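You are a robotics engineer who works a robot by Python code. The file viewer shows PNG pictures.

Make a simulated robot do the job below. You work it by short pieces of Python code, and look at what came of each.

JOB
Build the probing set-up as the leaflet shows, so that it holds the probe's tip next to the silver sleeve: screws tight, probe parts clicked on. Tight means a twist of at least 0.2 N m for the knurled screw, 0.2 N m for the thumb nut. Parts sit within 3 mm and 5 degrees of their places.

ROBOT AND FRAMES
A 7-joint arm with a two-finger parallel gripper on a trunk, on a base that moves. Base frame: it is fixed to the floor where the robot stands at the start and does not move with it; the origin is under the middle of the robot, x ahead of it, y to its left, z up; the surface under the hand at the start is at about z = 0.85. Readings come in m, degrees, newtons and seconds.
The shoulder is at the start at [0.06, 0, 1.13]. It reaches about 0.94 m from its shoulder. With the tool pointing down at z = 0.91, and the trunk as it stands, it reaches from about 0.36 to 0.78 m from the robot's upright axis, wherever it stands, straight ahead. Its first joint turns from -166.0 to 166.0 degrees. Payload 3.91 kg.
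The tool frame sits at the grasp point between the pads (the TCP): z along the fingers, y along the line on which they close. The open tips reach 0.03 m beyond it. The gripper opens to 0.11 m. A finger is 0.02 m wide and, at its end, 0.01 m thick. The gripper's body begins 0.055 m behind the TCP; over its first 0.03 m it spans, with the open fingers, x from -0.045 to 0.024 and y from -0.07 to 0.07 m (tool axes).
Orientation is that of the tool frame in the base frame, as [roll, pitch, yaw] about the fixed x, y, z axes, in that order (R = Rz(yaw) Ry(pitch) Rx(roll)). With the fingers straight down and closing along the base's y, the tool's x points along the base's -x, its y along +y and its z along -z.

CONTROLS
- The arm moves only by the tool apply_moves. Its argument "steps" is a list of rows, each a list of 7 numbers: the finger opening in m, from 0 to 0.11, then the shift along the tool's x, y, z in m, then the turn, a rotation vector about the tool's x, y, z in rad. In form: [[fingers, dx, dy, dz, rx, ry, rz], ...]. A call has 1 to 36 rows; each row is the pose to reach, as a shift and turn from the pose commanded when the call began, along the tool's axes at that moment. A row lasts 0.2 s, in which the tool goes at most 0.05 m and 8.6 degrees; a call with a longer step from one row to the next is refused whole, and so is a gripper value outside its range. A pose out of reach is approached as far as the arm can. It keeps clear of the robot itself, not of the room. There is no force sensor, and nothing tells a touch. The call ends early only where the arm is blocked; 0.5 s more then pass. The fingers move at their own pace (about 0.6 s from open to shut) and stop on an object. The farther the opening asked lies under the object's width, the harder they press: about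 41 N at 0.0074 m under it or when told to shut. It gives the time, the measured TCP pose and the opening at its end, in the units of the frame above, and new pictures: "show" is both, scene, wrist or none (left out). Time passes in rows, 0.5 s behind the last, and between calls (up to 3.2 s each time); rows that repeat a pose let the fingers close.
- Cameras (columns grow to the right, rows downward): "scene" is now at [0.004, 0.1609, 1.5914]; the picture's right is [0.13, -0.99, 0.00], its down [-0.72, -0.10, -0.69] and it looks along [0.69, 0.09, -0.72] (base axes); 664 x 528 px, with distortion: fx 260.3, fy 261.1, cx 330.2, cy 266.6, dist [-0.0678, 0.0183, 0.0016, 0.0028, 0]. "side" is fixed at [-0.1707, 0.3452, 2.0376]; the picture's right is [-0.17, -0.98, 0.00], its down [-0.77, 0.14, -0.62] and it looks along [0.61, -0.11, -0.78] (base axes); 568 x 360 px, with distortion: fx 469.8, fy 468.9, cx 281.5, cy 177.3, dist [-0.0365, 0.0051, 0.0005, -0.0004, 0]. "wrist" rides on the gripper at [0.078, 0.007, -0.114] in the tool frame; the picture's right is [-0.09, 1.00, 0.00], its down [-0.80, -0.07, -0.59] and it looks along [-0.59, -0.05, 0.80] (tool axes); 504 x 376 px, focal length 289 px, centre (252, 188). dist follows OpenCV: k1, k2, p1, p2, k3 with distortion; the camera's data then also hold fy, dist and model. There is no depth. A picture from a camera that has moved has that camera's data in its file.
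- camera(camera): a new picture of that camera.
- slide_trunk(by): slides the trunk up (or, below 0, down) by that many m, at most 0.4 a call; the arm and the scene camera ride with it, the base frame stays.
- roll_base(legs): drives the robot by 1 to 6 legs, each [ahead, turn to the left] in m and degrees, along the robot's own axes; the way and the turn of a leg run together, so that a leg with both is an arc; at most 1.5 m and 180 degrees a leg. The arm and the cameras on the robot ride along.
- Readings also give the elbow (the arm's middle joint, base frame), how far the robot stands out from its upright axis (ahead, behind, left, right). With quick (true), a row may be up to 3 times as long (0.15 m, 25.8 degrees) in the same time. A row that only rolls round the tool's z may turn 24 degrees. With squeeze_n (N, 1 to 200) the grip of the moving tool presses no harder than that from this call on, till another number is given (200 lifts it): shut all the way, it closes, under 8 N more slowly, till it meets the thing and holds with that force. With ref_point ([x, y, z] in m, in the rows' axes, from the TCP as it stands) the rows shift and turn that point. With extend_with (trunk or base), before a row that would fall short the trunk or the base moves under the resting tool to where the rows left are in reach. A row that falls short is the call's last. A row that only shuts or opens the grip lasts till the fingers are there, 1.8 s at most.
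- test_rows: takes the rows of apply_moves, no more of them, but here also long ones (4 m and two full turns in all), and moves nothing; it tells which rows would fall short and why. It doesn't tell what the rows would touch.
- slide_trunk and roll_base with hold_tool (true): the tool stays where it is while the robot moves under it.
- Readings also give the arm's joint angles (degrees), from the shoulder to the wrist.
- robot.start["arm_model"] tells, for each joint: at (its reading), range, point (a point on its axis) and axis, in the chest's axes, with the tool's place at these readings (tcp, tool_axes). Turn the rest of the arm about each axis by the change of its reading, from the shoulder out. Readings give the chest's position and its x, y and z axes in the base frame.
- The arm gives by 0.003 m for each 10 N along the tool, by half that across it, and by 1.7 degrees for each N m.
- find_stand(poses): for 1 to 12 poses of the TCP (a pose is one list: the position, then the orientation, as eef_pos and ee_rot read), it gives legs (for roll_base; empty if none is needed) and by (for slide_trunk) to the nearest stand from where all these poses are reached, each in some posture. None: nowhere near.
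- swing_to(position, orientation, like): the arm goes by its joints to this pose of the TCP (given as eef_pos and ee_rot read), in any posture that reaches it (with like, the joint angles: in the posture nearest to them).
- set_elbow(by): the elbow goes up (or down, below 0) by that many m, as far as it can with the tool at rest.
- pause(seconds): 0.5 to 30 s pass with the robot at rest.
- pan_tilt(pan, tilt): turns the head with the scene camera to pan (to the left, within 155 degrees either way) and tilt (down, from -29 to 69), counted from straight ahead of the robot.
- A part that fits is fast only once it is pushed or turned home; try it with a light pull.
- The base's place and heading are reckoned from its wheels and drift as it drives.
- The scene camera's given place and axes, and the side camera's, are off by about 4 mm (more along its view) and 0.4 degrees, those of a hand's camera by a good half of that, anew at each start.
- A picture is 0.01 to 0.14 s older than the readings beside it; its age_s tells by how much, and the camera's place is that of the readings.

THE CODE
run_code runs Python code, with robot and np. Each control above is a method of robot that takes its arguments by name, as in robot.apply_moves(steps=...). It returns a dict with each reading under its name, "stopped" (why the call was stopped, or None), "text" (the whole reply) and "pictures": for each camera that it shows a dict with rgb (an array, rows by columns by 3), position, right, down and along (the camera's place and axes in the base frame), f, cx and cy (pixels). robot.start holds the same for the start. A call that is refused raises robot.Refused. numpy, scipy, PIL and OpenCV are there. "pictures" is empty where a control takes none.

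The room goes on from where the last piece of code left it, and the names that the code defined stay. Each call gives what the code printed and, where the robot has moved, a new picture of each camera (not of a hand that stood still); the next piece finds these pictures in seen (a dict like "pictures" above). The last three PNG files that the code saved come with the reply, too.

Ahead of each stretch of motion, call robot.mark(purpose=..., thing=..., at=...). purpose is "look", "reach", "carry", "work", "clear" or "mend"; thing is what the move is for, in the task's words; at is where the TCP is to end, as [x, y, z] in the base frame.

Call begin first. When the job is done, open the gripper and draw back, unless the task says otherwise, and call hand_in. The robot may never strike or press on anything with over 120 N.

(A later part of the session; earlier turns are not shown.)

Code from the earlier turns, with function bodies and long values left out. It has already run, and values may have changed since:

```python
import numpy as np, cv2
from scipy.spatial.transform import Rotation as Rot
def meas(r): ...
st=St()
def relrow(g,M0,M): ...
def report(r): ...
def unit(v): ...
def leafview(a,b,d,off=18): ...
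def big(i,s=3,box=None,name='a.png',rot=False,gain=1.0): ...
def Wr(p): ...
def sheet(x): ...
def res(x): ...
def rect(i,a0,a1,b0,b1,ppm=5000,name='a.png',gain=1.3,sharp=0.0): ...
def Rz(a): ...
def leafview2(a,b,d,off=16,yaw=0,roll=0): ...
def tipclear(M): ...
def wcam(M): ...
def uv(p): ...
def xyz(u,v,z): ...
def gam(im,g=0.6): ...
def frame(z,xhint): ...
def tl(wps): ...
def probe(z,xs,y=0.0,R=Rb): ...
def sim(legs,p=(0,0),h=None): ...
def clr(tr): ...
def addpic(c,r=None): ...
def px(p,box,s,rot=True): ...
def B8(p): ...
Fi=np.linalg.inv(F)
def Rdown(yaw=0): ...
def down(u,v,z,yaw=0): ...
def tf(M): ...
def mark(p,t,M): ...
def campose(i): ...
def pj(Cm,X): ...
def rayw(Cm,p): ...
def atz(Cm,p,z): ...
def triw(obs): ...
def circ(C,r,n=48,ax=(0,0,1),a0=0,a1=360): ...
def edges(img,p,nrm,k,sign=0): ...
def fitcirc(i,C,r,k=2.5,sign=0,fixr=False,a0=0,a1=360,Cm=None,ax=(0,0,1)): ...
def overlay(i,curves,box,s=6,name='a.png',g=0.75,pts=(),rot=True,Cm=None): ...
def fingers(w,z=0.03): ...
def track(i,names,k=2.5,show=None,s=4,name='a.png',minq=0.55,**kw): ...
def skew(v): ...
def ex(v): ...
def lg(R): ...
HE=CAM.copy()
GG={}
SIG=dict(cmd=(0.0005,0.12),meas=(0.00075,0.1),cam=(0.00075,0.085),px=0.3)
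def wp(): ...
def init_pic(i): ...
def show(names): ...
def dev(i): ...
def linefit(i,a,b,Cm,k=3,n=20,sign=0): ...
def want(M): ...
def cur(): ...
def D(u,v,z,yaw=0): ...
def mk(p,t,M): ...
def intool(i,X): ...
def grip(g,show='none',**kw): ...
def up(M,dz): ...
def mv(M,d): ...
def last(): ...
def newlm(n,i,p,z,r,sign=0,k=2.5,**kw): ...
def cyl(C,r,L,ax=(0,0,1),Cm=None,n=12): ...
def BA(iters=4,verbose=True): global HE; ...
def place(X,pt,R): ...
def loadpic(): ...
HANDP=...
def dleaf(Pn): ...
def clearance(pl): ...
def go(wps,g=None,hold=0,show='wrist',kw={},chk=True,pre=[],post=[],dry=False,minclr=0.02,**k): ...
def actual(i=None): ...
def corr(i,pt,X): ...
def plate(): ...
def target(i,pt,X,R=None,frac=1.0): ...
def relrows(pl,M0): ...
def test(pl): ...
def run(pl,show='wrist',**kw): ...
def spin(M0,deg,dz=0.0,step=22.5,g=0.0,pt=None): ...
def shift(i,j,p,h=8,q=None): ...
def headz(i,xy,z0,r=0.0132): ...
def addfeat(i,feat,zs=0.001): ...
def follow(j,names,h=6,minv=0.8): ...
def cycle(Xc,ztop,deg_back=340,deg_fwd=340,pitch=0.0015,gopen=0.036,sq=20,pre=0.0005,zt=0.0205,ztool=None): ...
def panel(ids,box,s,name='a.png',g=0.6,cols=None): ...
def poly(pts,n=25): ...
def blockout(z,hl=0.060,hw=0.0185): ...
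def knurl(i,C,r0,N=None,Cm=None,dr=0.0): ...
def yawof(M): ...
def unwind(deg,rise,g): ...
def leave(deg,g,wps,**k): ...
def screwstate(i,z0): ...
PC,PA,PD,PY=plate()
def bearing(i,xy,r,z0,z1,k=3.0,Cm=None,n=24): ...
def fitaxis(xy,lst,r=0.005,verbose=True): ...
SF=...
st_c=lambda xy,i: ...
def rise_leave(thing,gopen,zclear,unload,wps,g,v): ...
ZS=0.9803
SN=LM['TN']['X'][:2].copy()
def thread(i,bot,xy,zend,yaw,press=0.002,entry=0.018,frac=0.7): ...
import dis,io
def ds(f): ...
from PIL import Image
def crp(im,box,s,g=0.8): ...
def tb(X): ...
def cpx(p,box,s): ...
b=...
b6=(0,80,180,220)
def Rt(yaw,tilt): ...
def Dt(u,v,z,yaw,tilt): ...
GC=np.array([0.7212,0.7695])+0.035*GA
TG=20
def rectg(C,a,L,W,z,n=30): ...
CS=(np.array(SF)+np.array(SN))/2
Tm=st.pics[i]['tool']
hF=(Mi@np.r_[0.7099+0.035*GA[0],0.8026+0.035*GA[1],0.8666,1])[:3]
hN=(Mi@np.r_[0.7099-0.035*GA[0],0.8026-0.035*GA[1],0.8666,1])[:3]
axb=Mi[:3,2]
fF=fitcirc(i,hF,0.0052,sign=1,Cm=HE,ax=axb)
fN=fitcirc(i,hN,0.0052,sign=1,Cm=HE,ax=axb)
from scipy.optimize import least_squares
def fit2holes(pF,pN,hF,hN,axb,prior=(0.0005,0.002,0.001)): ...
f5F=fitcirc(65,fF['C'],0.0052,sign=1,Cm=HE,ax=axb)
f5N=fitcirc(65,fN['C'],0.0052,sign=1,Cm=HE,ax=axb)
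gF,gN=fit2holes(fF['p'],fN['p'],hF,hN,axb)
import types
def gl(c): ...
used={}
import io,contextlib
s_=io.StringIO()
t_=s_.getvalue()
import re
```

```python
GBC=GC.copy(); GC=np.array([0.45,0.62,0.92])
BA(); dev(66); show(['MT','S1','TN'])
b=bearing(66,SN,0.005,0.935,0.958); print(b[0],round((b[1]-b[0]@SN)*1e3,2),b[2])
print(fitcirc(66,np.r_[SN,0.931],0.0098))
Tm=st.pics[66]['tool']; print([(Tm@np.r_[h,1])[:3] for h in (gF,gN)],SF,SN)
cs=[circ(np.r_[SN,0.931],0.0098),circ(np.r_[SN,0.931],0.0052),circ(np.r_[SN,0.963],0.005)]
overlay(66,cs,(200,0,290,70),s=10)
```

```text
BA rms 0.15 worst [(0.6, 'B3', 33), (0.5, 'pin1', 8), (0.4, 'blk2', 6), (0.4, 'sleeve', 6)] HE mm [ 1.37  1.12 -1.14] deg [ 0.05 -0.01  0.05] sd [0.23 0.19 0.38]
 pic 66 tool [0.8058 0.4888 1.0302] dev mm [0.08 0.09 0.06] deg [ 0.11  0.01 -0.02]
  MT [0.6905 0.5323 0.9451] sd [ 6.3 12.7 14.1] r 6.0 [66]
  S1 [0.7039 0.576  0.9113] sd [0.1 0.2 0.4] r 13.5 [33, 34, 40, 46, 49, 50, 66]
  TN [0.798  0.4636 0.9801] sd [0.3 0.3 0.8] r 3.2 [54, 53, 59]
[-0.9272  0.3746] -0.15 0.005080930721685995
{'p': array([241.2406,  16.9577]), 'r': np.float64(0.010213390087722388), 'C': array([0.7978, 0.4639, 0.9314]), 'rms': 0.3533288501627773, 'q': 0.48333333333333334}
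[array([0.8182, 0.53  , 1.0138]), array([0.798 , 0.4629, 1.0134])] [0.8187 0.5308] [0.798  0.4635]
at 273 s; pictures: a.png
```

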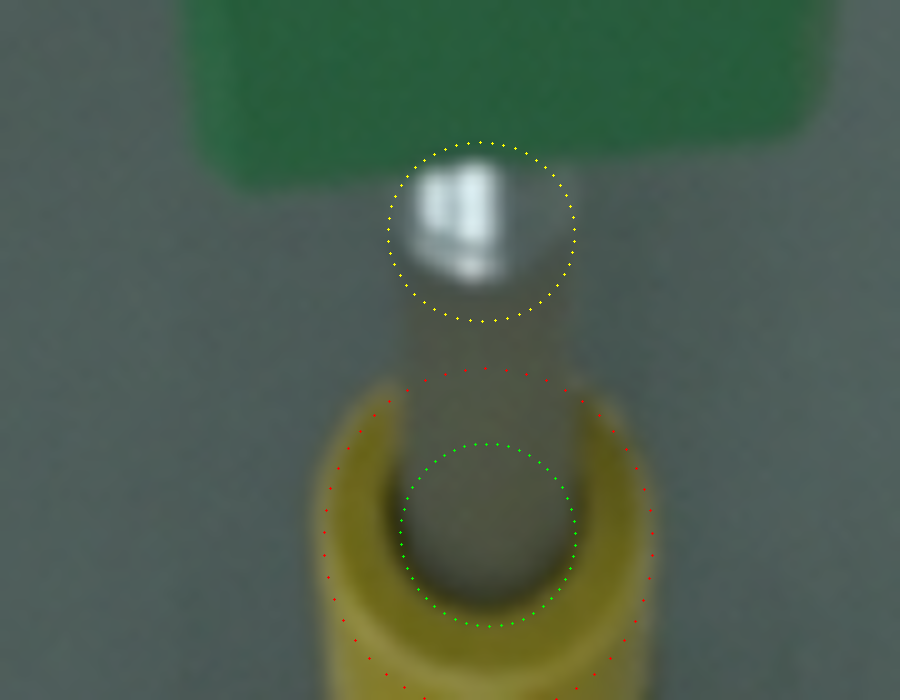

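```python
botG=(gF+gN)/2-0.0185*axb
Tg=target(66,botG,np.r_[CS+0.0002*PD[:2],0.931],Rt(-16.9,TG),frac=0.7)
h=ZS-0.931
r=go([up(Tg,h+0.005),up(Tg,h-0.026)],v=[0.008,0.006],show='wrist')
j=loadpic(); dev(j)
e=(Fi@meas(r))[2,3]-cur()[2,3]; print(e)
if e<0.002:
    r=go([up(Tg,0.007),up(Tg,-0.002)],v=[0.009,0.005])
    j=loadpic(); dev(j)
big(j,s=4,box=(130,0,400,230),rot=True)
```

```text
8 rows, clearance (0.291, 0.367)
t 274.6 uvz [0.8072 0.4893 0.9892] grip 0.0281 err mm [ 1.1 -0.3 -0.2] deg [0.2  0.07 0.21] q [66.3, 52.4, -13.5, 76.8, 39.2, 47.6, -84.7] chest 1.1645
  pic 67 wrist
 pic 67 tool [0.8067 0.4895 0.9899] dev mm [ 0.55 -0.11  0.47] deg [0.24 0.07 0.21]
-0.00020923523166260782
6 rows, clearance (0.29, 0.367)
t 276.1 uvz [0.8069 0.4895 0.9691] grip 0.0281 err mm [ 0.8 -0.2  5. ] deg [ 0.05 -0.08  0.14] q [66.6, 54.4, -12.7, 76.8, 39.7, 45.5, -85.6] chest 1.1651
  pic 68 wrist
 pic 68 tool [0.8069 0.4898 0.9693] dev mm [0.85 0.18 5.2 ] deg [ 0.07 -0.14  0.09]
at 276 s; pictures: scene, wrist, side, a.png
```

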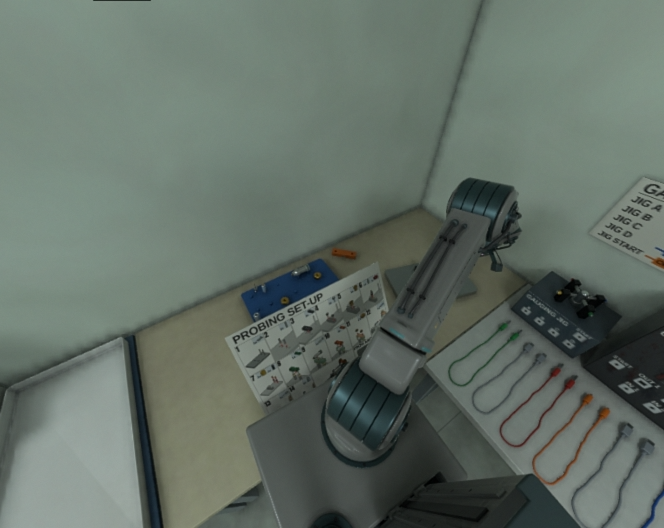

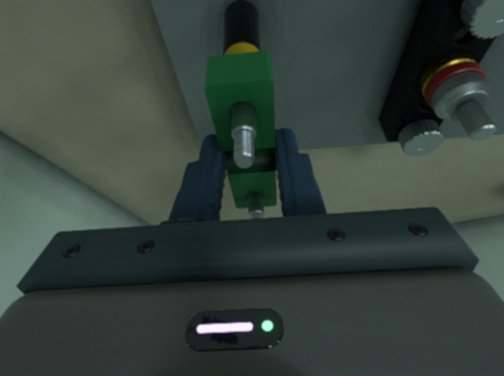

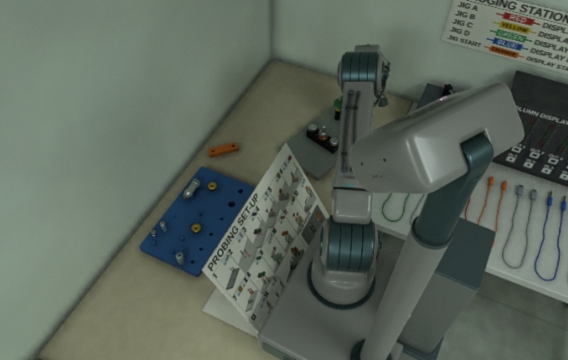

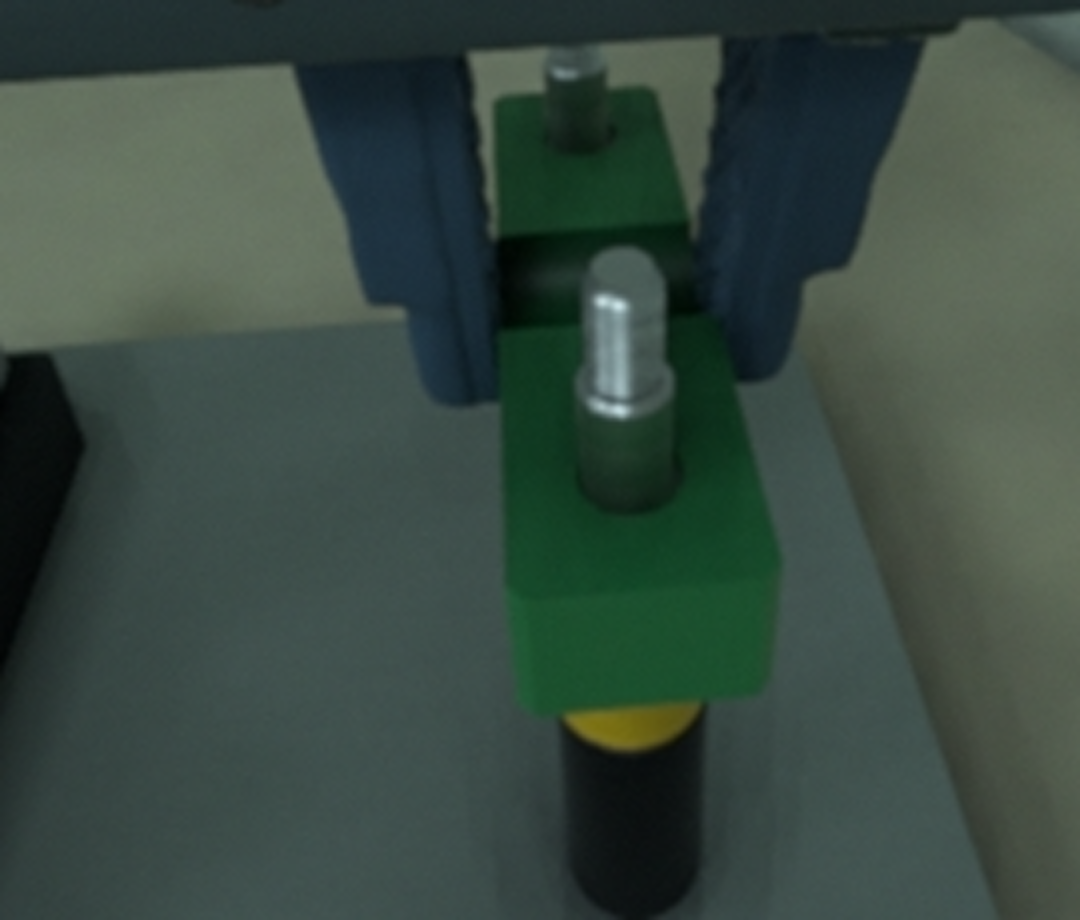

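```python
track(68,['S1','S2','MT'],show=None); BA(); dev(68)
f8N=fitcirc(68,gN,0.0052,sign=1,Cm=HE,ax=axb); print(f8N)
aG=(gF-gN)/0.07; bG=np.cross(axb,aG)
def edge_t(i,c,Cm):
    return linefit(i,c-0.010*bG,c+0.010*bG,Cm)
ds(linefit)
Tm=st.pics[68]['tool']
def W_(X,Tm=Tm): return (Tm@np.r_[X,1])[:3]
cW=W_((gF+gN)/2); print(cW)
cs=[]
for th in (0,0.018,0.020,0.022):
    cs.append(np.array([W_(gN-0.015*aG-th*axb+t*bG) for t in np.linspace(-0.012,0.012,12)]))
cs+=[circ(np.r_[SN,z],0.01,a0=180,a1=330) for z in (0.8705,0.9125,0.9145)]
cs+=[circ(np.r_[SN,ZS],0.0035),circ(np.r_[SN,0.9665],0.005)]
overlay(68,cs,(190,0,300,180),s=7)
print(W_(gN),W_(gF))
```

```text
S1 d [-0.98  2.06] r 13.35 q 0.92 
S2 d [-2.97  3.74] r 13.02 q 0.27 REJ
MT d [-0.26  1.56] r 5.98 q 0.83 
BA rms 0.15 worst [(0.6, 'B3', 33), (0.5, 'pin1', 8), (0.5, 'S1', 68), (0.4, 'blk2', 6)] HE mm [ 1.38  1.13 -1.32] deg [ 0.05 -0.    0.03] sd [0.22 0.19 0.38]
 pic 68 tool [0.8064 0.4895 0.9685] dev mm [ 0.29 -0.18  4.4 ] deg [ 0.03 -0.13  0.12]
{'p': array([242.1923, 111.6116]), 'r': np.float64(0.006076697533991686), 'C': array([ 0.0307, -0.0001,  0.0062]), 'rms': 0.1797040853264197, 'q': 0.65}
linefit : gaussian_filter st pics i binary_subsc 'rgb' binary_subsc astype|self float call1 (0.6, 0.6, 0) call2 =>img; np linspace|self a, b n call3 =>X; pj Cm, X call2 =>p; unit p -1 binary_subsc p 0 binary_subsc - call1 =>t; np tile|self t 1 binary_subsc t 0 binary_subsc unary_negati build_list n 1 build_tuple call2 =>nr; edges img, p nr, k sign call5 unpack_seque =>off, w; X, p nr, off w build_tuple return_value
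[0.8087 0.4971 0.9519]
[0.7986 0.4636 0.9517] [0.8187 0.5306 0.952 ]
at 276 s; pictures: a.png
```

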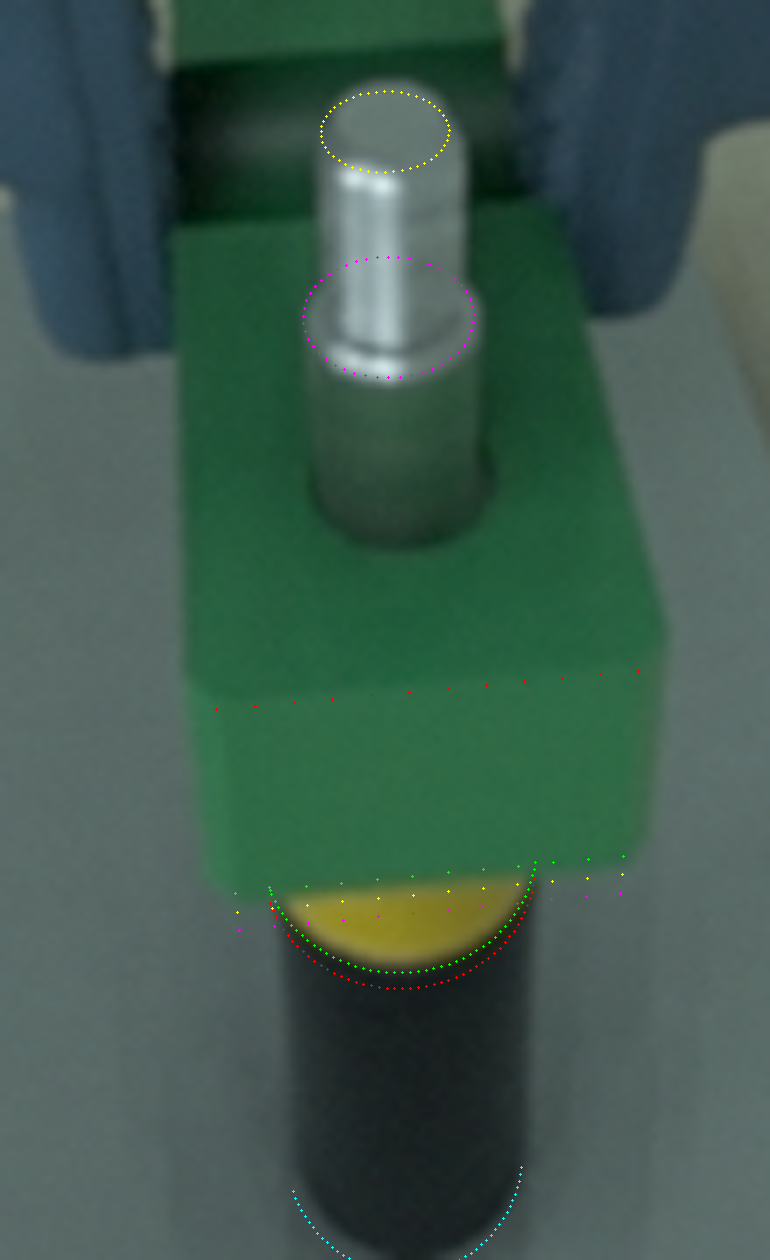

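```python
ds(rect)
rect(2,-0.22,0.22,-0.16,0.16,ppm=3400,name='a.png')
```

```text
rect : st pics i binary_subsc =>cc; np meshgrid|self np arange|self a0, a1 1 ppm / call3 np arange|self b1, b0 -1 ppm / call3 call2 unpack_seque =>aa, bb; LC aa reshape|self -1 1 call2 Lr * + bb reshape|self -1 1 call2 Lu * + =>X; X, cc 'position' binary_subsc - Rcam cc call1 @ =>Xc; Xc None None build_slice 0 build_tuple binary_subsc Xc None None build_slice 2 build_tuple binary_subsc / cc 'f' binary_subsc * cc 'cx' binary_subsc + reshape|self aa shape call1 astype|self np float32 call1 =>u, Xc; None None build_slice 1 build_tuple binary_subsc Xc None None build_slice 2 build_tuple binary_subsc / cc 'f' binary_subsc * cc 'cy' binary_subsc + reshape|self aa shape call1 astype|self np float32 call1 =>v; cc 'rgb' binary_subsc astype|self np float32 call1 =>src; sharp to_bool pop_jump_if_to L1 src sharp src cv2 GaussianBlur|self src (0, 0) 1.2 call3 - * + =>src; cv2 remap|self src u, v cv2 INTER_CUBIC call4 =>im; Image fromarray|self np clip|self im gain * 0 255 call3 astype|self np uint8 call1 call1 save|self name call1 ; return_constNone
at 276 s; pictures: a.png
```

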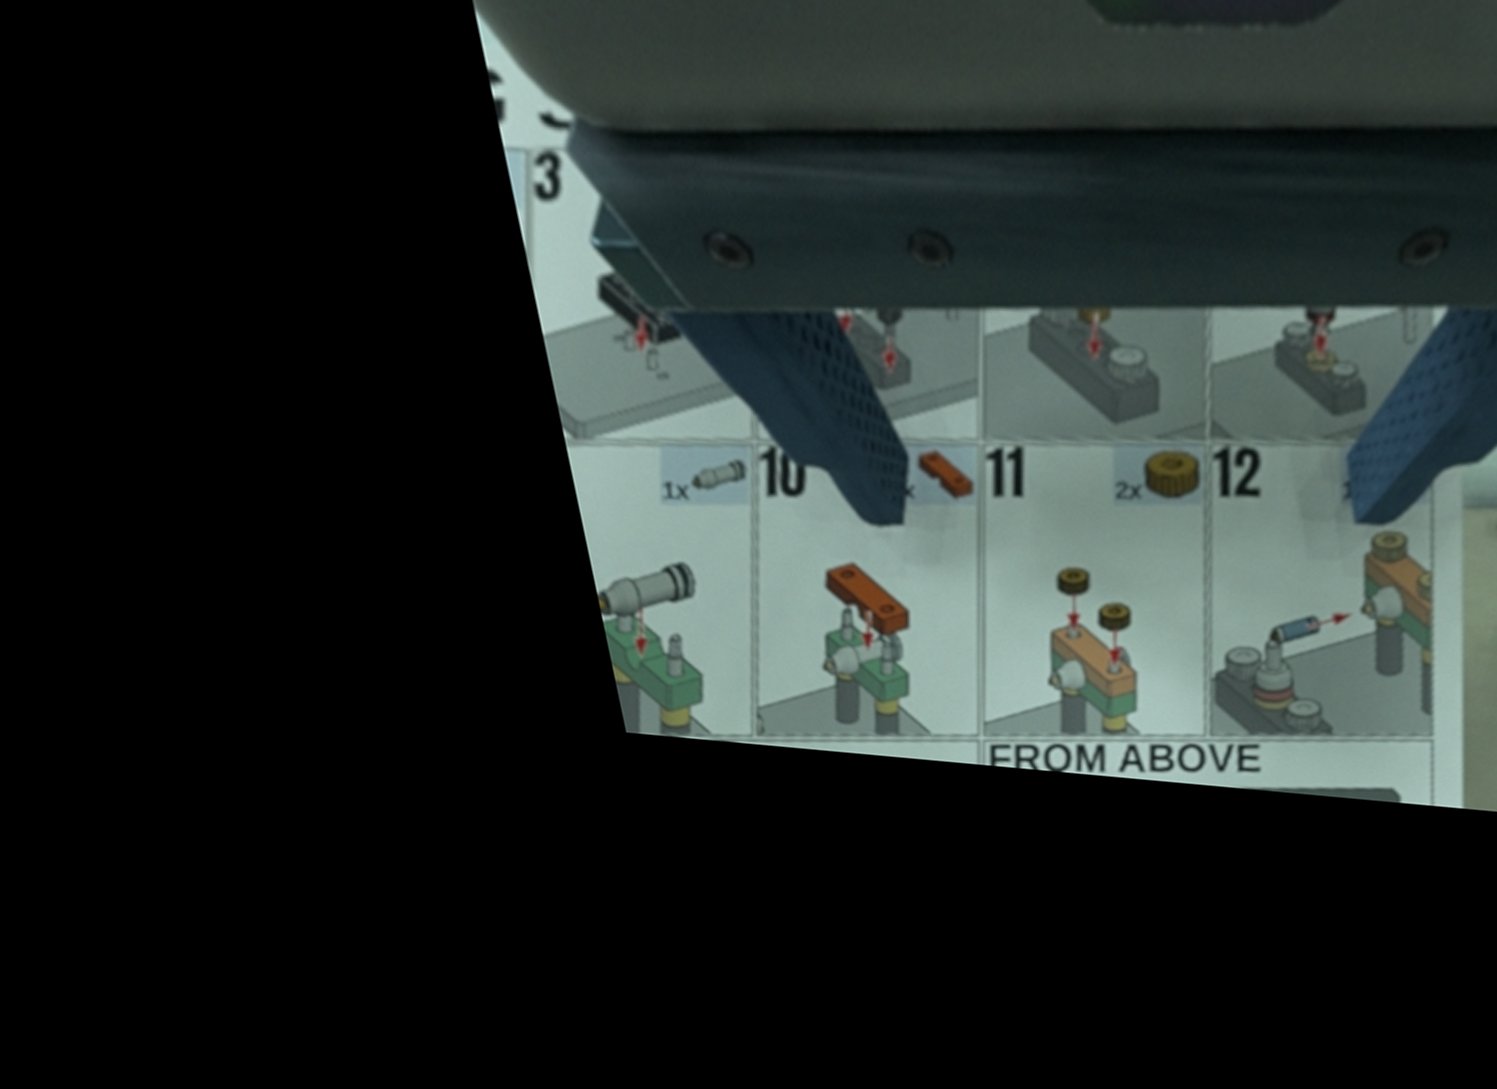

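```python
rect(3,-0.07,0.21,-0.15,-0.05,ppm=5400,name='a.png')
rect(4,-0.21,0.07,-0.15,-0.05,ppm=5400,name='b.png')
big(61,s=8,box=(325,120,504,220),rot=True,name='c.png')
```

```text
at 276 s; pictures: a.png, b.png, c.png
```

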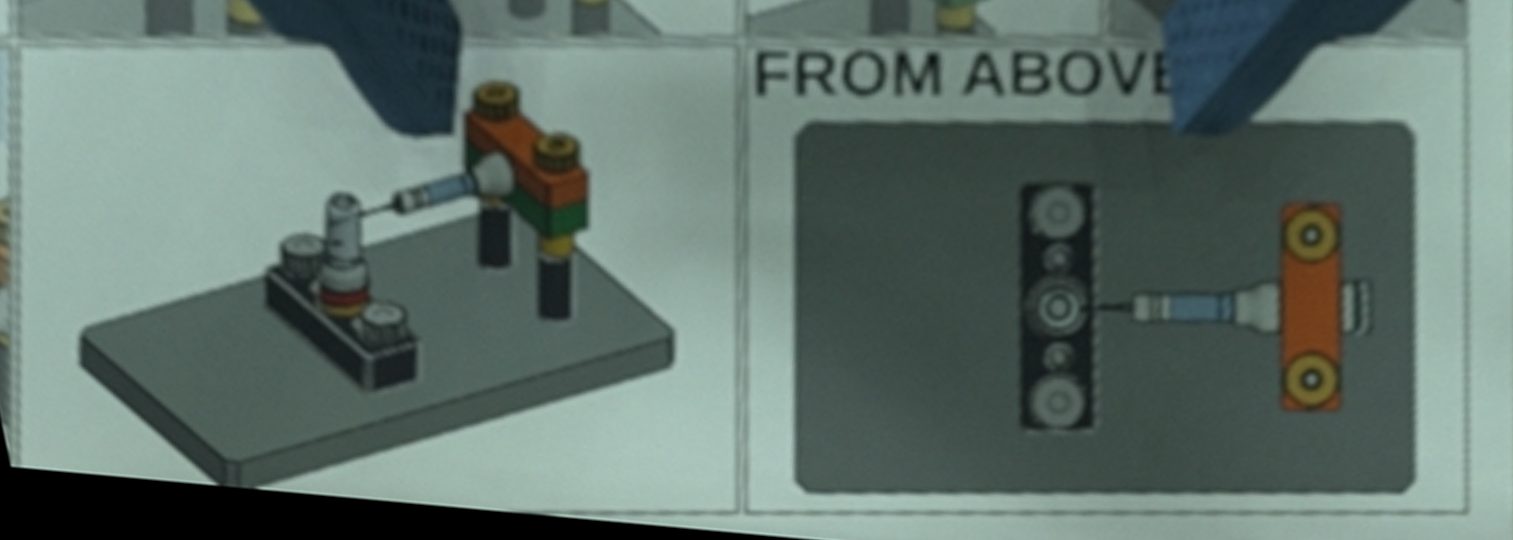

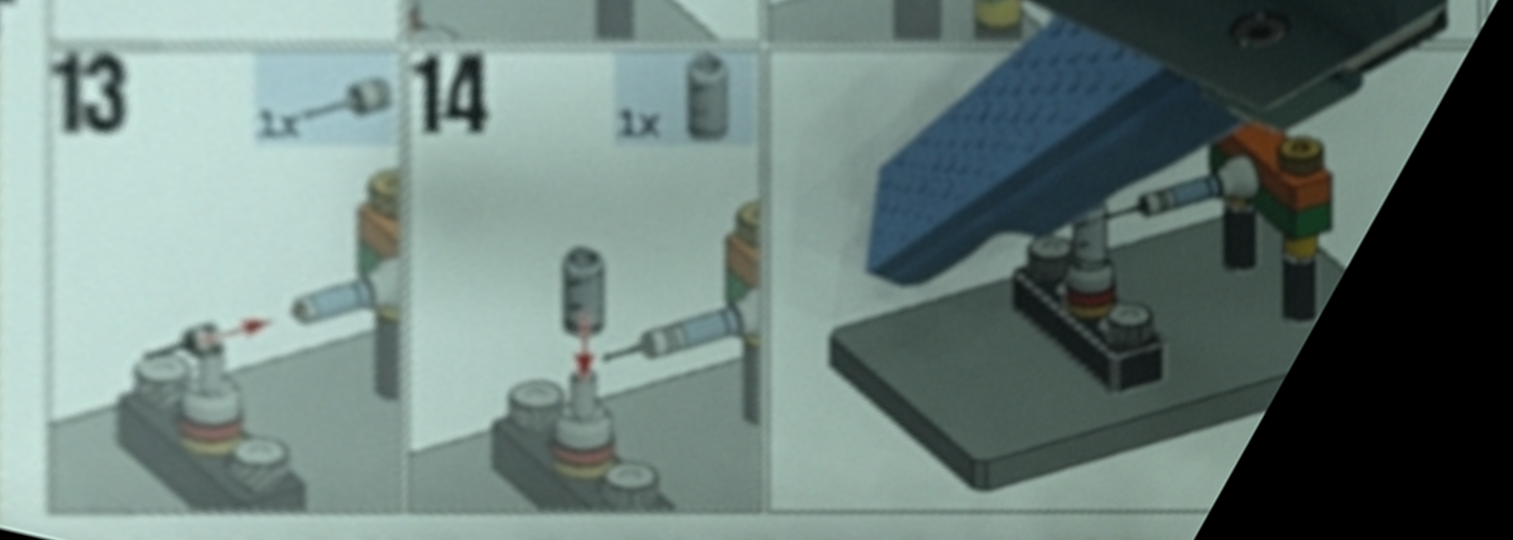

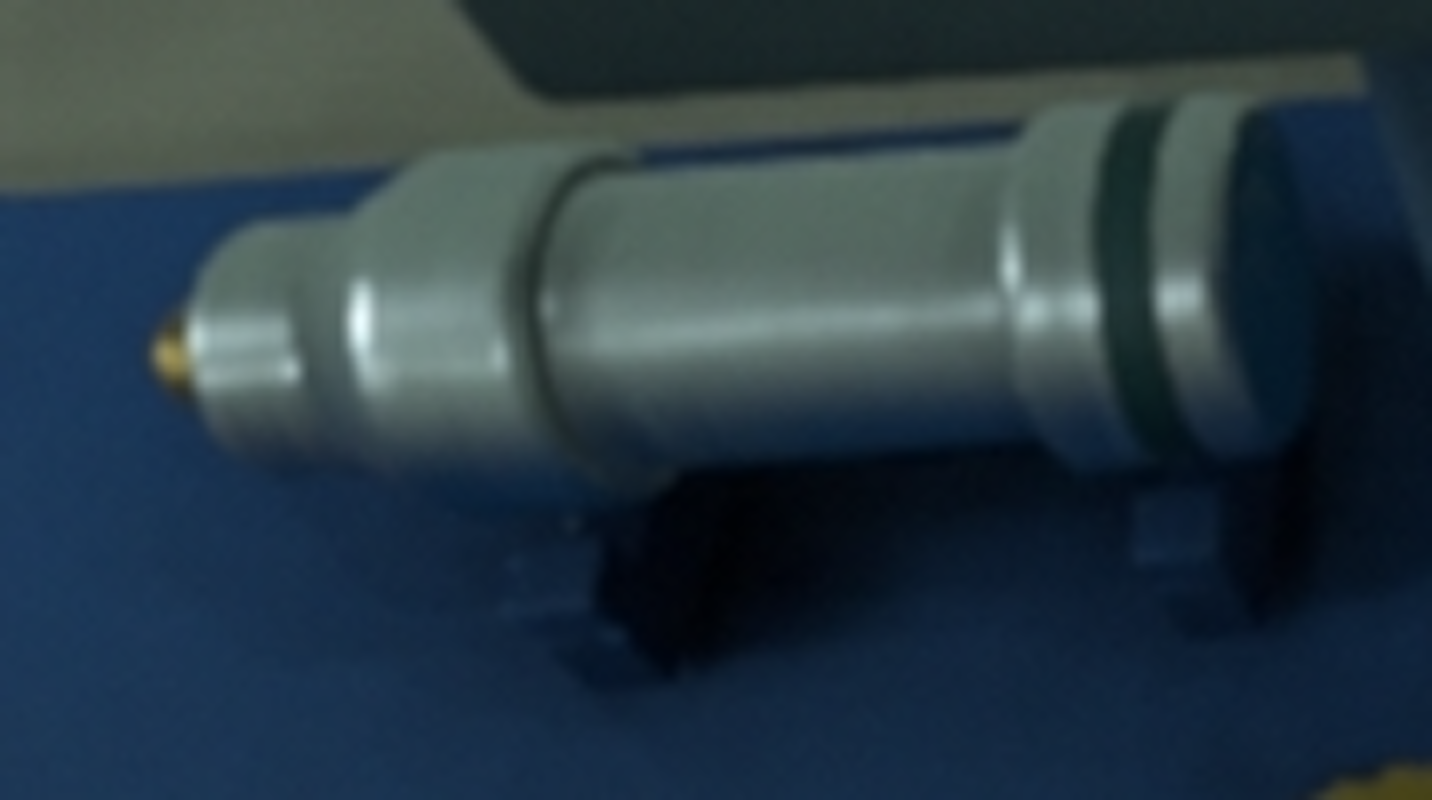

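```python
print(HANDP.min(0),HANDP.max(0),len(HANDP))
for p in [(540,220),(800,197),(1070,170),(20,277)]: print('table edge',np.round(atz(campose(6),px(p,b6,6),0.847),4))
bf=(0,0,504,376)
for p in [(20,507),(1420,398),(1500,392)]: print('table edge44',np.round(atz(campose(44),px(p,bf,3),0.847),4))
b61p=(325,120,504,220)
print('ball',triw([(61,px((180,352),b61p,8)),(55,px((1381,424),bf,3))]))
print('rear',triw([(61,px((1272,283),b61p,8)),(44,px((1178,553),bf,3))]))
panel([6,44,51,55,48,45],(0,130,200,230),4,name='a.png',cols=2)
```

```text
[-0.06 -0.07 -0.25] [0.1  0.07 0.03] 56
table edge [0.5536 0.8977 0.847 ]
table edge [0.6462 0.8967 0.847 ]
table edge [0.7451 0.8969 0.847 ]
table edge [0.3726 0.8954 0.847 ]
table edge44 [0.0156 0.8884 0.847 ]
table edge44 [0.4873 0.8957 0.847 ]
table edge44 [0.5174 0.8961 0.847 ]
ball (array([0.2778, 0.8077, 0.8872]), [array([-0.2, -1.2]), array([0.1, 0.9])])
rear (array([0.3485, 0.8086, 0.8869]), [array([0. , 0.8]), array([-0. , -0.6])])
at 276 s; pictures: none, as the robot has not moved
```

```python
def revol(C,a,prof,Cm,n=24):
    # silhouette + rings of a body of revolution; prof=[(s,r),...]
    a=unit(np.array(a,float)); out=[]
    o=Cm[:3,3]
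    for (s0,r0),(s1,r1) in zip(prof[:-1],prof[1:]):
        if abs(s1-s0)<1e-6: continue
        d=o-C; d=d-(d@a)*a; dd=np.linalg.norm(d); e1=d/dd; e2=np.cross(a,e1)
        for sg in (1,-1):
            pts_=[]
            for t in np.linspace(0,1,max(3,int(abs(s1-s0)/0.0012))):
                r_=r0+(r1-r0)*t; c_=r_/dd
                pts_.append(C+(s0+(s1-s0)*t)*a+r_*(c_*e1+sg*np.sqrt(1-c_*c_)*e2))
            out.append(np.array(pts_))
    sil=np.vstack(out)
    rings=np.vstack([circ(C+s*a,r_,n=40,ax=a) for s,r_ in prof if r_>0])
    return sil,rings
PB=np.array([0.3195,0.8083,0.8870]); PBa=unit(np.array([1,0.012,0]))
prof=[(-0.0375,0.008),(-0.030,0.008),(-0.026,0.0125),(-0.015,0.0125),(-0.015,0.010),(0.015,0.010),(0.015,0.0125),(0.029,0.0125)]
ims=[]
for i,box in ((61,(325,120,504,220)),(44,(85,140,205,220)),(55,(0,180,80,260)),(6,(160,100,300,180))):
    s_,r_=revol(PB,PBa,prof,campose(i))
    overlay(i,[s_,r_,circ(PB-0.0415*PBa,0.003,ax=campose(i)[:3,2])],box,s=8,name='t%d.png'%i); ims.append(np.array(Image.open('t%d.png'%i)))
Image.fromarray(ims[0]).save('a.png')
Image.fromarray(np.hstack([ims[1],ims[2]])).save('b.png')
Image.fromarray(ims[3]).save('c.png')
```

```text
at 276 s; pictures: a.png, b.png, c.png
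```

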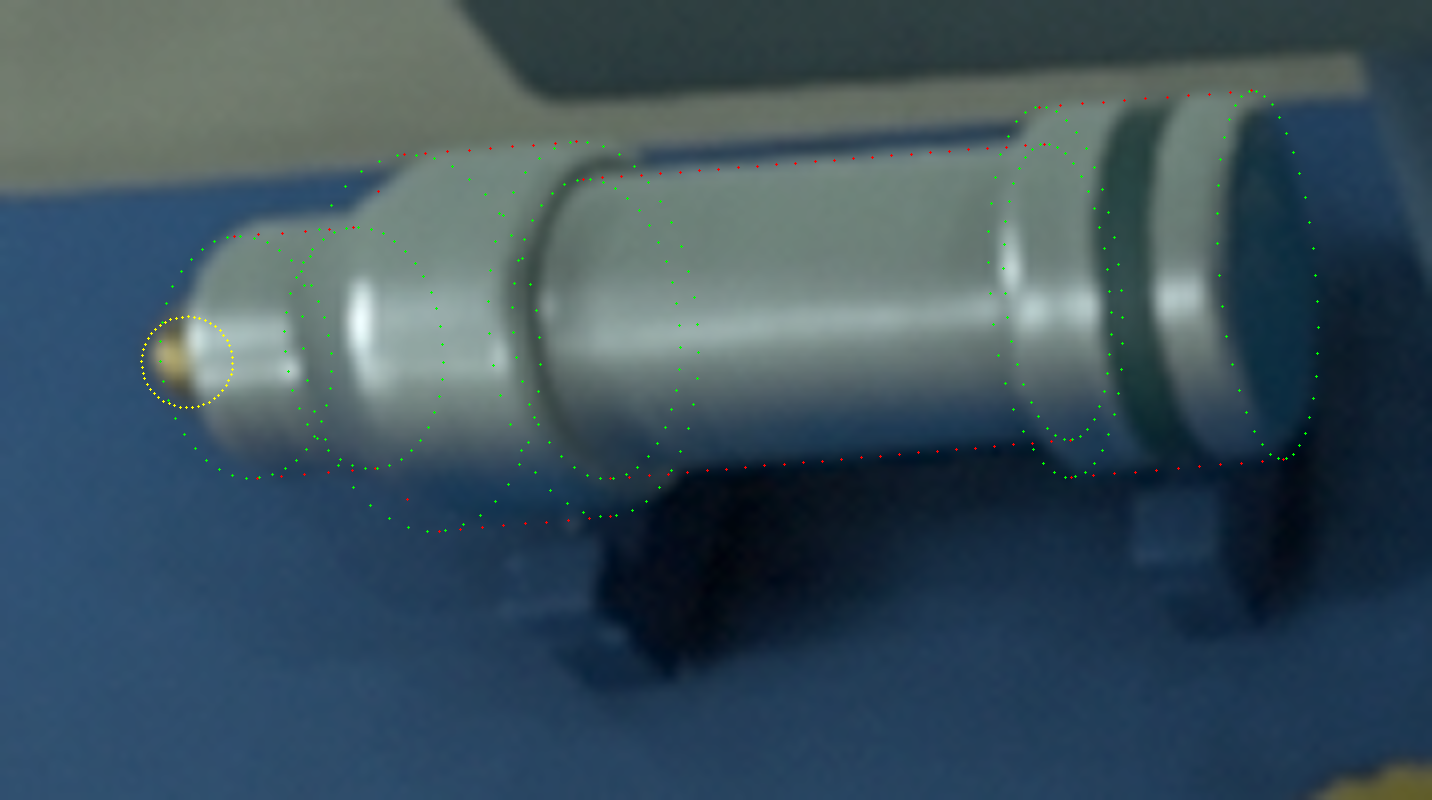

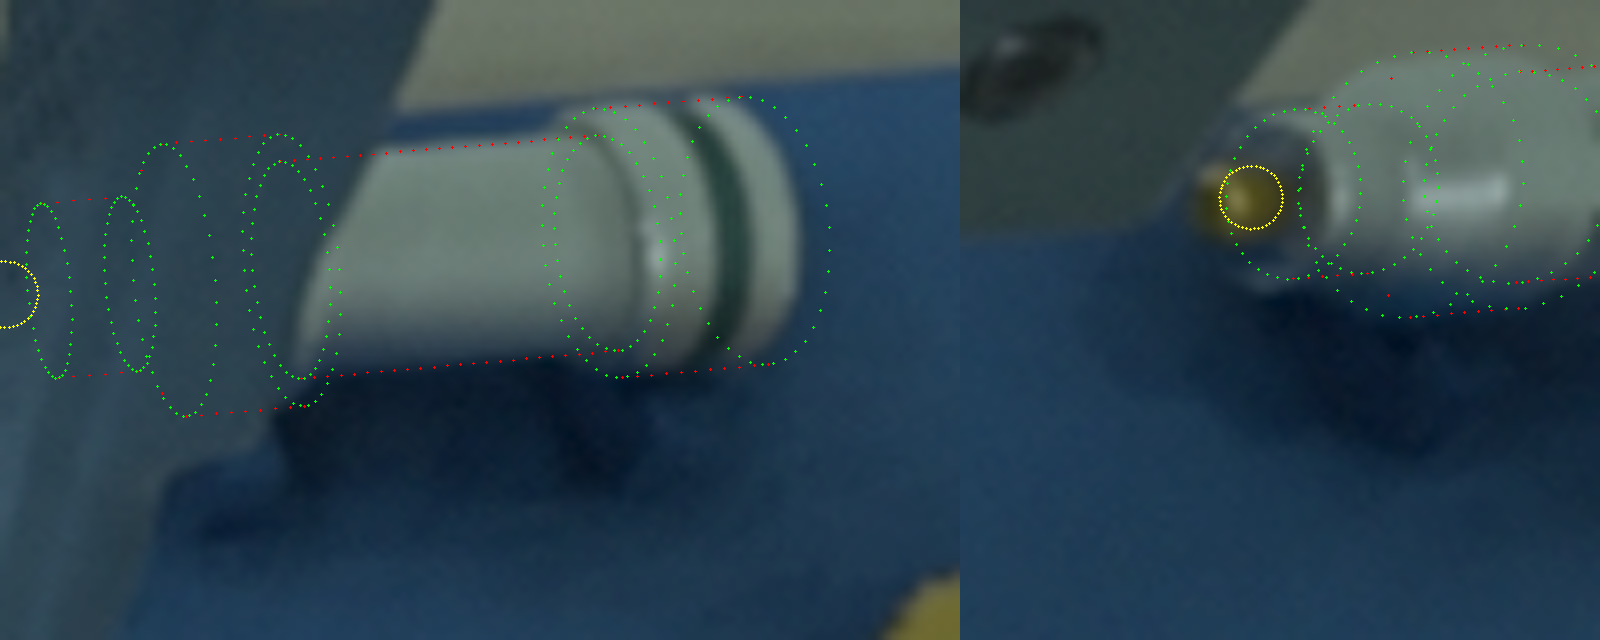

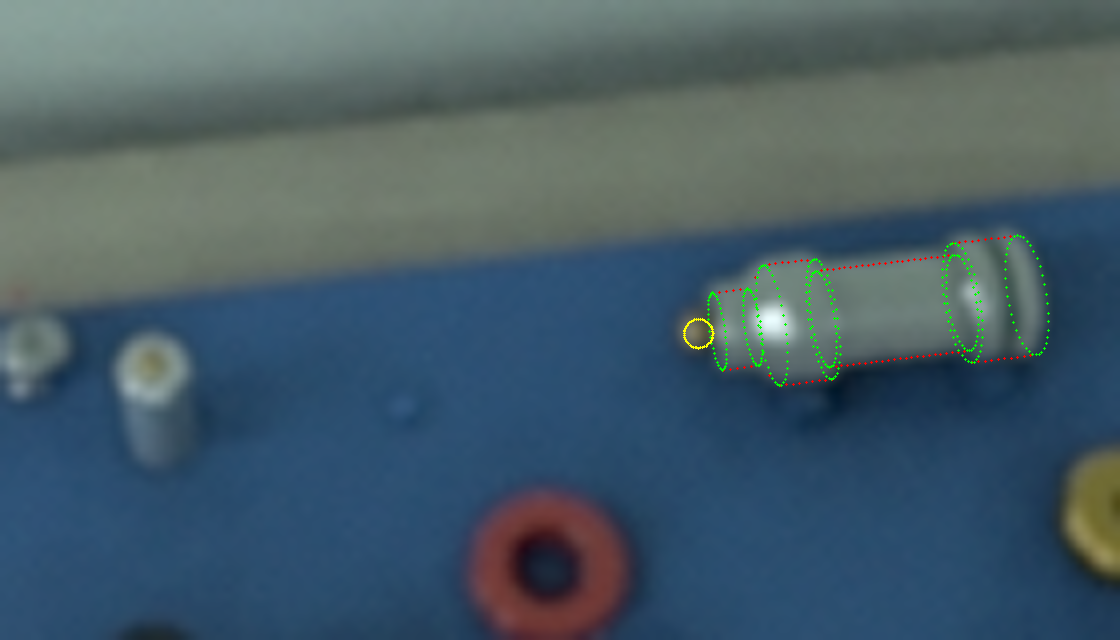

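```python
def d_curve(P,p):
    a_=P[:-1]; d_=P[1:]-P[:-1]; t=np.clip(((p-a_)*d_).sum(1)/((d_*d_).sum(1)+1e-12),0,1); q=a_+t[:,None]*d_; k=np.argmin(np.linalg.norm(q-p,axis=1))
    n_=np.array([d_[k,1],-d_[k,0]]); return float((p-q[k])@n_/np.linalg.norm(n_))
def silh(C,a,s0,s1,r_,Cm,p):
    o=Cm[:3,3]; d=o-C; d=d-(d@a)*a; dd=np.linalg.norm(d); e1=d/dd; e2=np.cross(a,e1); c_=r_/dd; best=[]
    for sg in (1,-1):
        P=pj(Cm,np.array([C+s*a+r_*(c_*e1+sg*np.sqrt(1-c_*c_)*e2) for s in (s0-0.02,s1+0.02)])); best.append(d_curve(P,p))
    return min(best,key=abs)
b44p=(85,140,205,220); b55p=(0,180,80,260); b6p=(160,100,300,180)
def probe_res(x):
    C=x[:3]; a=unit(np.array([1,x[3],x[4]])); hw,se,rw,rc,sb,sn=x[5:11]; R=[]
    def ring(i,box,s,r_,pts_):
        P=pj(campose(i),circ(C+s*a,r_,n=120,ax=a)); P=np.vstack([P,P[:1]])
        for p in pts_: R.append(d_curve(P,px(p,box,8)))
    def sil(i,box,r_,pts_):
        for p in pts_: R.append(silh(C,a,-0.03,0.03,r_,campose(i),px(p,box,8)))
    sil(61,b61p,rw,[(660,168),(1000,143),(700,468),(1020,442)])
    sil(61,b61p,rc,[(1100,100),(1220,92),(1120,476),(480,146),(560,142)])
    ring(61,b61p,se,rc-0.001,[(1228,250),(1318,310),(1255,110),(1245,400),(1300,170)])
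    ring(61,b61p,-hw,rw,[(535,290),(550,210),(550,400)])
    sil(44,b44p,rw,[(400,148),(560,137),(320,376),(560,356)])
    ring(44,b44p,hw,rw,[(640,245),(622,175),(625,325)])
    ring(44,b44p,se-0.001,rc,[(800,240),(780,140),(785,325)])
    sil(6,b6p,rw,[(850,262),(920,255),(860,364),(940,355)])
    R.extend(pj(campose(55),C+sb*a)[0]-px((277,205),b55p,8)); R.extend(pj(campose(6),C+sb*a)[0]-px((700,327),b6p,8))
    R.append((pj(campose(61),C+sb*a)[0]-px((190,352),b61p,8))[1])
    ring(55,b55p,sn,0.007,[(372,205),(350,140),(345,275)])
    ring(61,b61p,sn,0.0075,[(188,340),(205,265),(215,430)])
    R.extend([(rw-0.010)/0.0005*0.3,x[4]/0.005*0.3])
    return np.array(R)
s=least_squares(probe_res,np.r_[PB,0.012,0,0.015,0.029,0.010,0.0125,-0.0415,-0.037],x_scale=1e-3,loss='soft_l1',f_scale=0.5)
print(np.round(s.x,4)); print(np.round(s.fun,1))
PB=s.x[:3]; PBa=unit(np.array([1,s.x[3],0]))
print('cradle',triw([(61,px((555,610),b61p,8)),(44,px((235,510),b44p,8))]))
for z in (0.8642,0.872,0.876,0.880):
    print(z,[np.round(atz(campose(61),px(p,b61p,8),z),4) for p in [(505,612),(592,605),(590,690),(675,672),(1135,565),(1218,560)]])
```

```text
[ 0.3191  0.8097  0.8854  0.0082 -0.0024  0.0144  0.0291  0.0102  0.0127 -0.0406 -0.0373]
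[ 0.1  0.2  0.3  0.3  0.2  0.1 -0.4 -0.1 -0.3  0.3 -0.1  0.5 -0.7 -0.2  0.2 -0.5  0.1 -0.1 -0.2 -0.1 -0.1  0.2 -0.  -0.2 -0.3  0.4 -0.4  0.1  0.  -0.3 -0.3
 -0.1  1.   0.2 -0.3 -0.4  0.3 -0.4  2.2  0.1 -0.6  0.1  0.1 -0.1]
cradle (array([0.2986, 0.7932, 0.8729]), [array([ 0.1, -2.9]), array([0.2, 2.1])])
0.8642 [array([0.2889, 0.8003, 0.8642]), array([0.295 , 0.8003, 0.8642]), array([0.2967, 0.7934, 0.8642]), array([0.3023, 0.7943, 0.8642]), array([0.3337, 0.8002, 0.8642]), array([0.3397, 0.8   , 0.8642])]
0.872 [array([0.2942, 0.7957, 0.872 ]), array([0.3   , 0.7958, 0.872 ]), array([0.3016, 0.7892, 0.872 ]), array([0.3069, 0.7901, 0.872 ]), array([0.3367, 0.7956, 0.872 ]), array([0.3423, 0.7955, 0.872 ])]
0.876 [array([0.2969, 0.7934, 0.876 ]), array([0.3025, 0.7934, 0.876 ]), array([0.3041, 0.7871, 0.876 ]), array([0.3093, 0.7879, 0.876 ]), array([0.3382, 0.7933, 0.876 ]), array([0.3437, 0.7932, 0.876 ])]
0.88 [array([0.2996, 0.7911, 0.88  ]), array([0.3051, 0.7911, 0.88  ]), array([0.3066, 0.7849, 0.88  ]), array([0.3116, 0.7857, 0.88  ]), array([0.3397, 0.7909, 0.88  ]), array([0.3451, 0.7908, 0.88  ])]
at 276 s; pictures: none, as the robot has not moved
```

```python
def Rx_(a): return Rot.from_euler('x',a,degrees=True).as_matrix()
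PYAW=np.degrees(np.arctan2(PBa[1],PBa[0]))-90
RP=Rdown(PYAW)@Rx_(-7); print(RP.round(3))
PTP=np.array([0.0265,0,0.025])   # waist centre in the tool frame
G=place(PB,PTP,RP); print(G[:3,3])
M=rise_leave('green V-block',0.040,1.03,0.0045,None,None,None)
wps=[up(M,1.035-M[2,3]),Dt(0.56,0.69,1.02,-55,8),up(G,0.055),up(G,0.003)]
mk('reach','probe body',G)
r=go(wps,g=[0.040,0.037,0.037,0.037],v=[0.035,0.045,0.045,0.015],w=8.3,blend=1.5)
i=last(); print(i); dev(i)
prof=[(-0.0373,0.008),(-0.030,0.008),(-0.0245,0.0125),(-0.0144,0.0125),(-0.0144,0.010),(0.0144,0.010),(0.0144,0.0125),(0.029,0.0125)]
s_,r_=revol(PB,PBa,prof,campose(i))
overlay(i,[s_,r_],(170,0,330,200),s=6)
```

```text
[[-1.    -0.008 -0.001]
 [-0.008  0.993  0.122]
 [ 0.     0.122 -0.993]]
[0.3456 0.8068 0.9102]
2 rows, clearance (0.291, 0.367)
t 276.8 uvz [0.8071 0.4893 0.9689] grip 0.0399 err mm [ 1.  -0.4  0.3] deg [ 0.05 -0.08  0.14] q [66.7, 54.3, -12.7, 76.9, 39.7, 45.5, -85.6] chest 1.1651
20 rows, clearance (0.07, 0.03)
t 281.4 uvz [0.3464 0.8053 0.9145] grip 0.0368 err mm [ 0.7 -1.5  1.3] deg [-0.1  -0.    0.12] q [-7.5, 53.7, -32.7, 98.2, 50.5, 36.8, 33.7] chest 1.1652
  pic 69 wrist
69
 pic 69 tool [0.3457 0.8062 0.9136] dev mm [ 0.09 -0.63  0.42] deg [-0.09  0.   -0.01]
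at 281 s; pictures: scene, wrist, side, a.png
```

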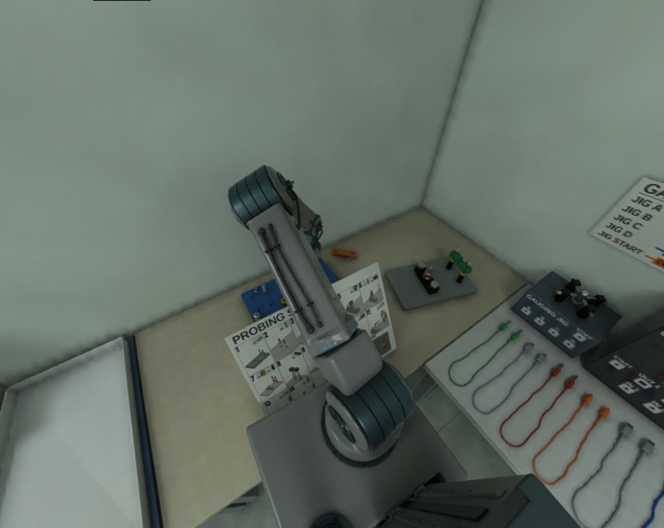

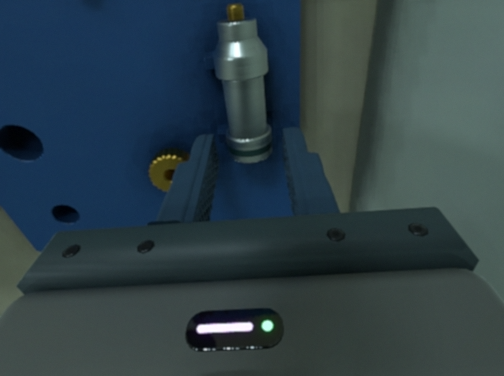

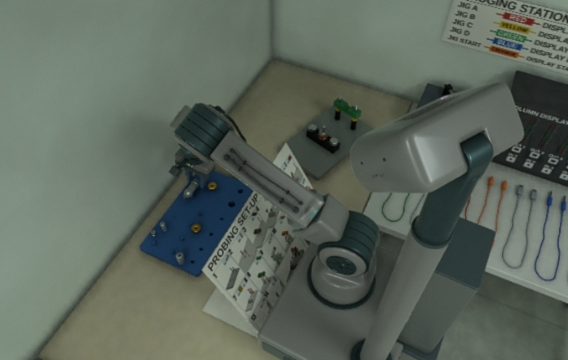

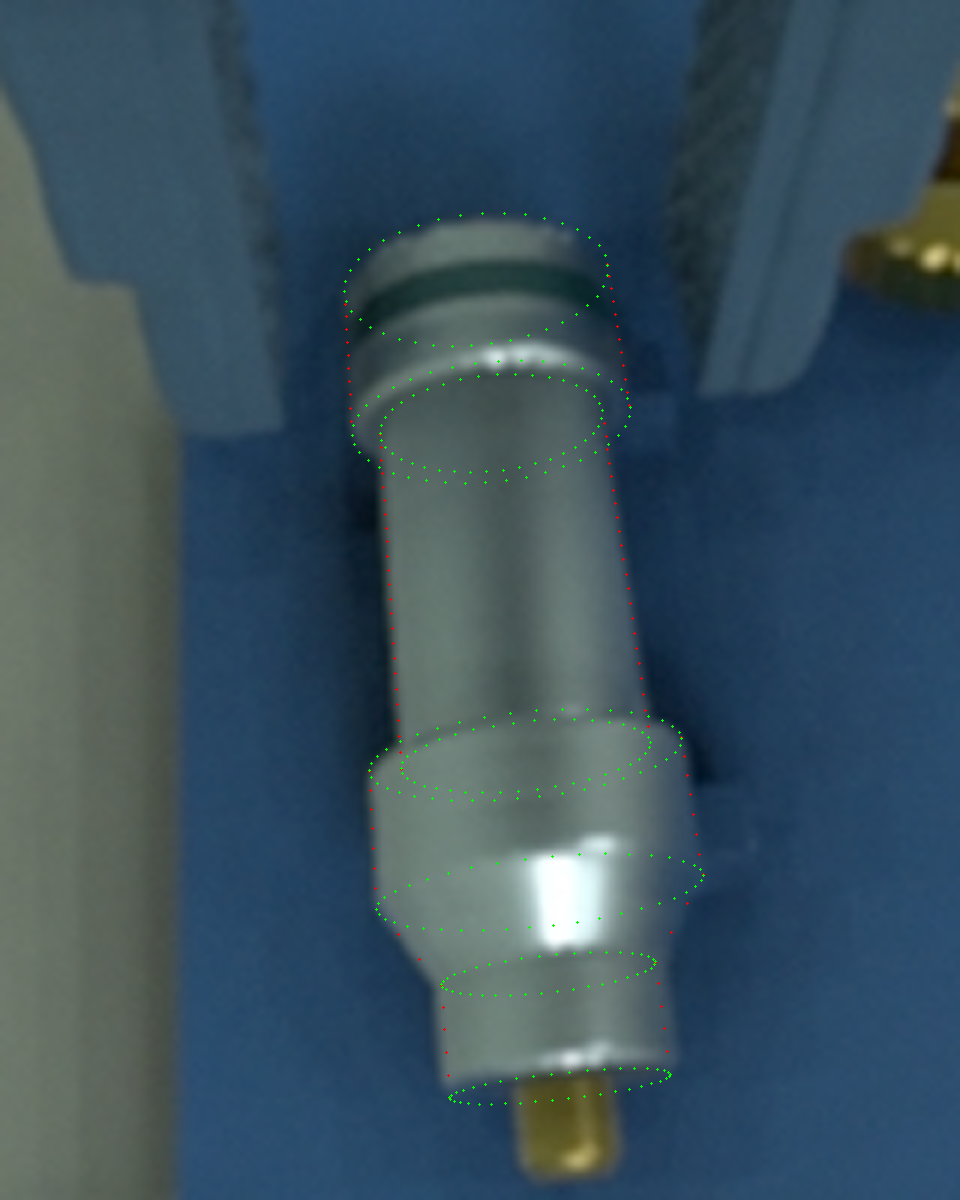

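```python
M=target(69,PTP,PB+np.array([0,-0.0001,0]),RP,frac=0.8)
RP2=Rdown(-106.8)@Rx_(-7)
H=place(np.r_[CS,0.952+0.022],PTP,RP2)
mk('carry','probe body',up(H,-0.022))
r=go([],pre=[(0.030,M),(0.0,M)],show='wrist')
i0=last(); dev(i0)
W=place(np.array([0.58,0.67,1.02]),PTP,Rdown(-98)@Rx_(-7))
r=go([up(M,0.05),W,up(H,0.04),H],v=[0.02,0.045,0.04,0.016],w=8.3,blend=1.5)
i=last(); print(i)
track(i,['MT','S1','S2']); BA(); dev(i)
Tm=st.pics[i]['tool']
s_,r_=revol((Tm@np.r_[PTP,1])[:3],-Tm[:3,0],prof,campose(i))
aS=unit(np.r_[np.array(SF)-np.array(SN),0])
overlay(i,[s_,r_,rectg(CS,aS,0.100,0.028,0.952),circ(np.r_[SF,ZS],0.0035),circ(np.r_[SN,ZS],0.0035),circ(np.r_[SF,0.952],0.005),circ(np.r_[SN,0.952],0.005)],(130,0,370,180),s=6)
```

```text
2 rows, clearance (0.172, 0.03)
t 282.2 uvz [0.3458 0.8072 0.9115] grip 0.0236 err mm [ 0.3 -0.1  1.7] deg [-0.17  0.1   0.11] q [-7.3, 54.0, -32.5, 98.1, 50.7, 36.6, 33.5] chest 1.1653
  pic 70 wrist
 pic 70 tool [0.3453 0.8068 0.9105] dev mm [-0.2  -0.4   0.65] deg [-0.13  0.06 -0.01]
21 rows, clearance (0.096, 0.03)
t 286.7 uvz [0.8332 0.4864 0.9967] grip 0.0236 err mm [ 0.4 -0.2 -2.1] deg [ 0.19 -0.06 -0.11] q [53.4, 63.7, -40.5, 60.6, 46.5, 66.4, 11.0] chest 1.1632
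  pic 71 wrist
71
MT none
S1 none
S2 none
BA rms 0.15 worst [(0.6, 'B3', 33), (0.5, 'pin1', 8), (0.5, 'S1', 68), (0.4, 'blk2', 6)] HE mm [ 1.38  1.12 -1.31] deg [ 0.04 -0.    0.04] sd [0.22 0.19 0.38]
 pic 71 tool [0.8331 0.4863 0.9978] dev mm [ 0.28 -0.25 -0.92] deg [ 0.12 -0.03 -0.03]
at 287 s; pictures: scene, wrist, side, a.png
```

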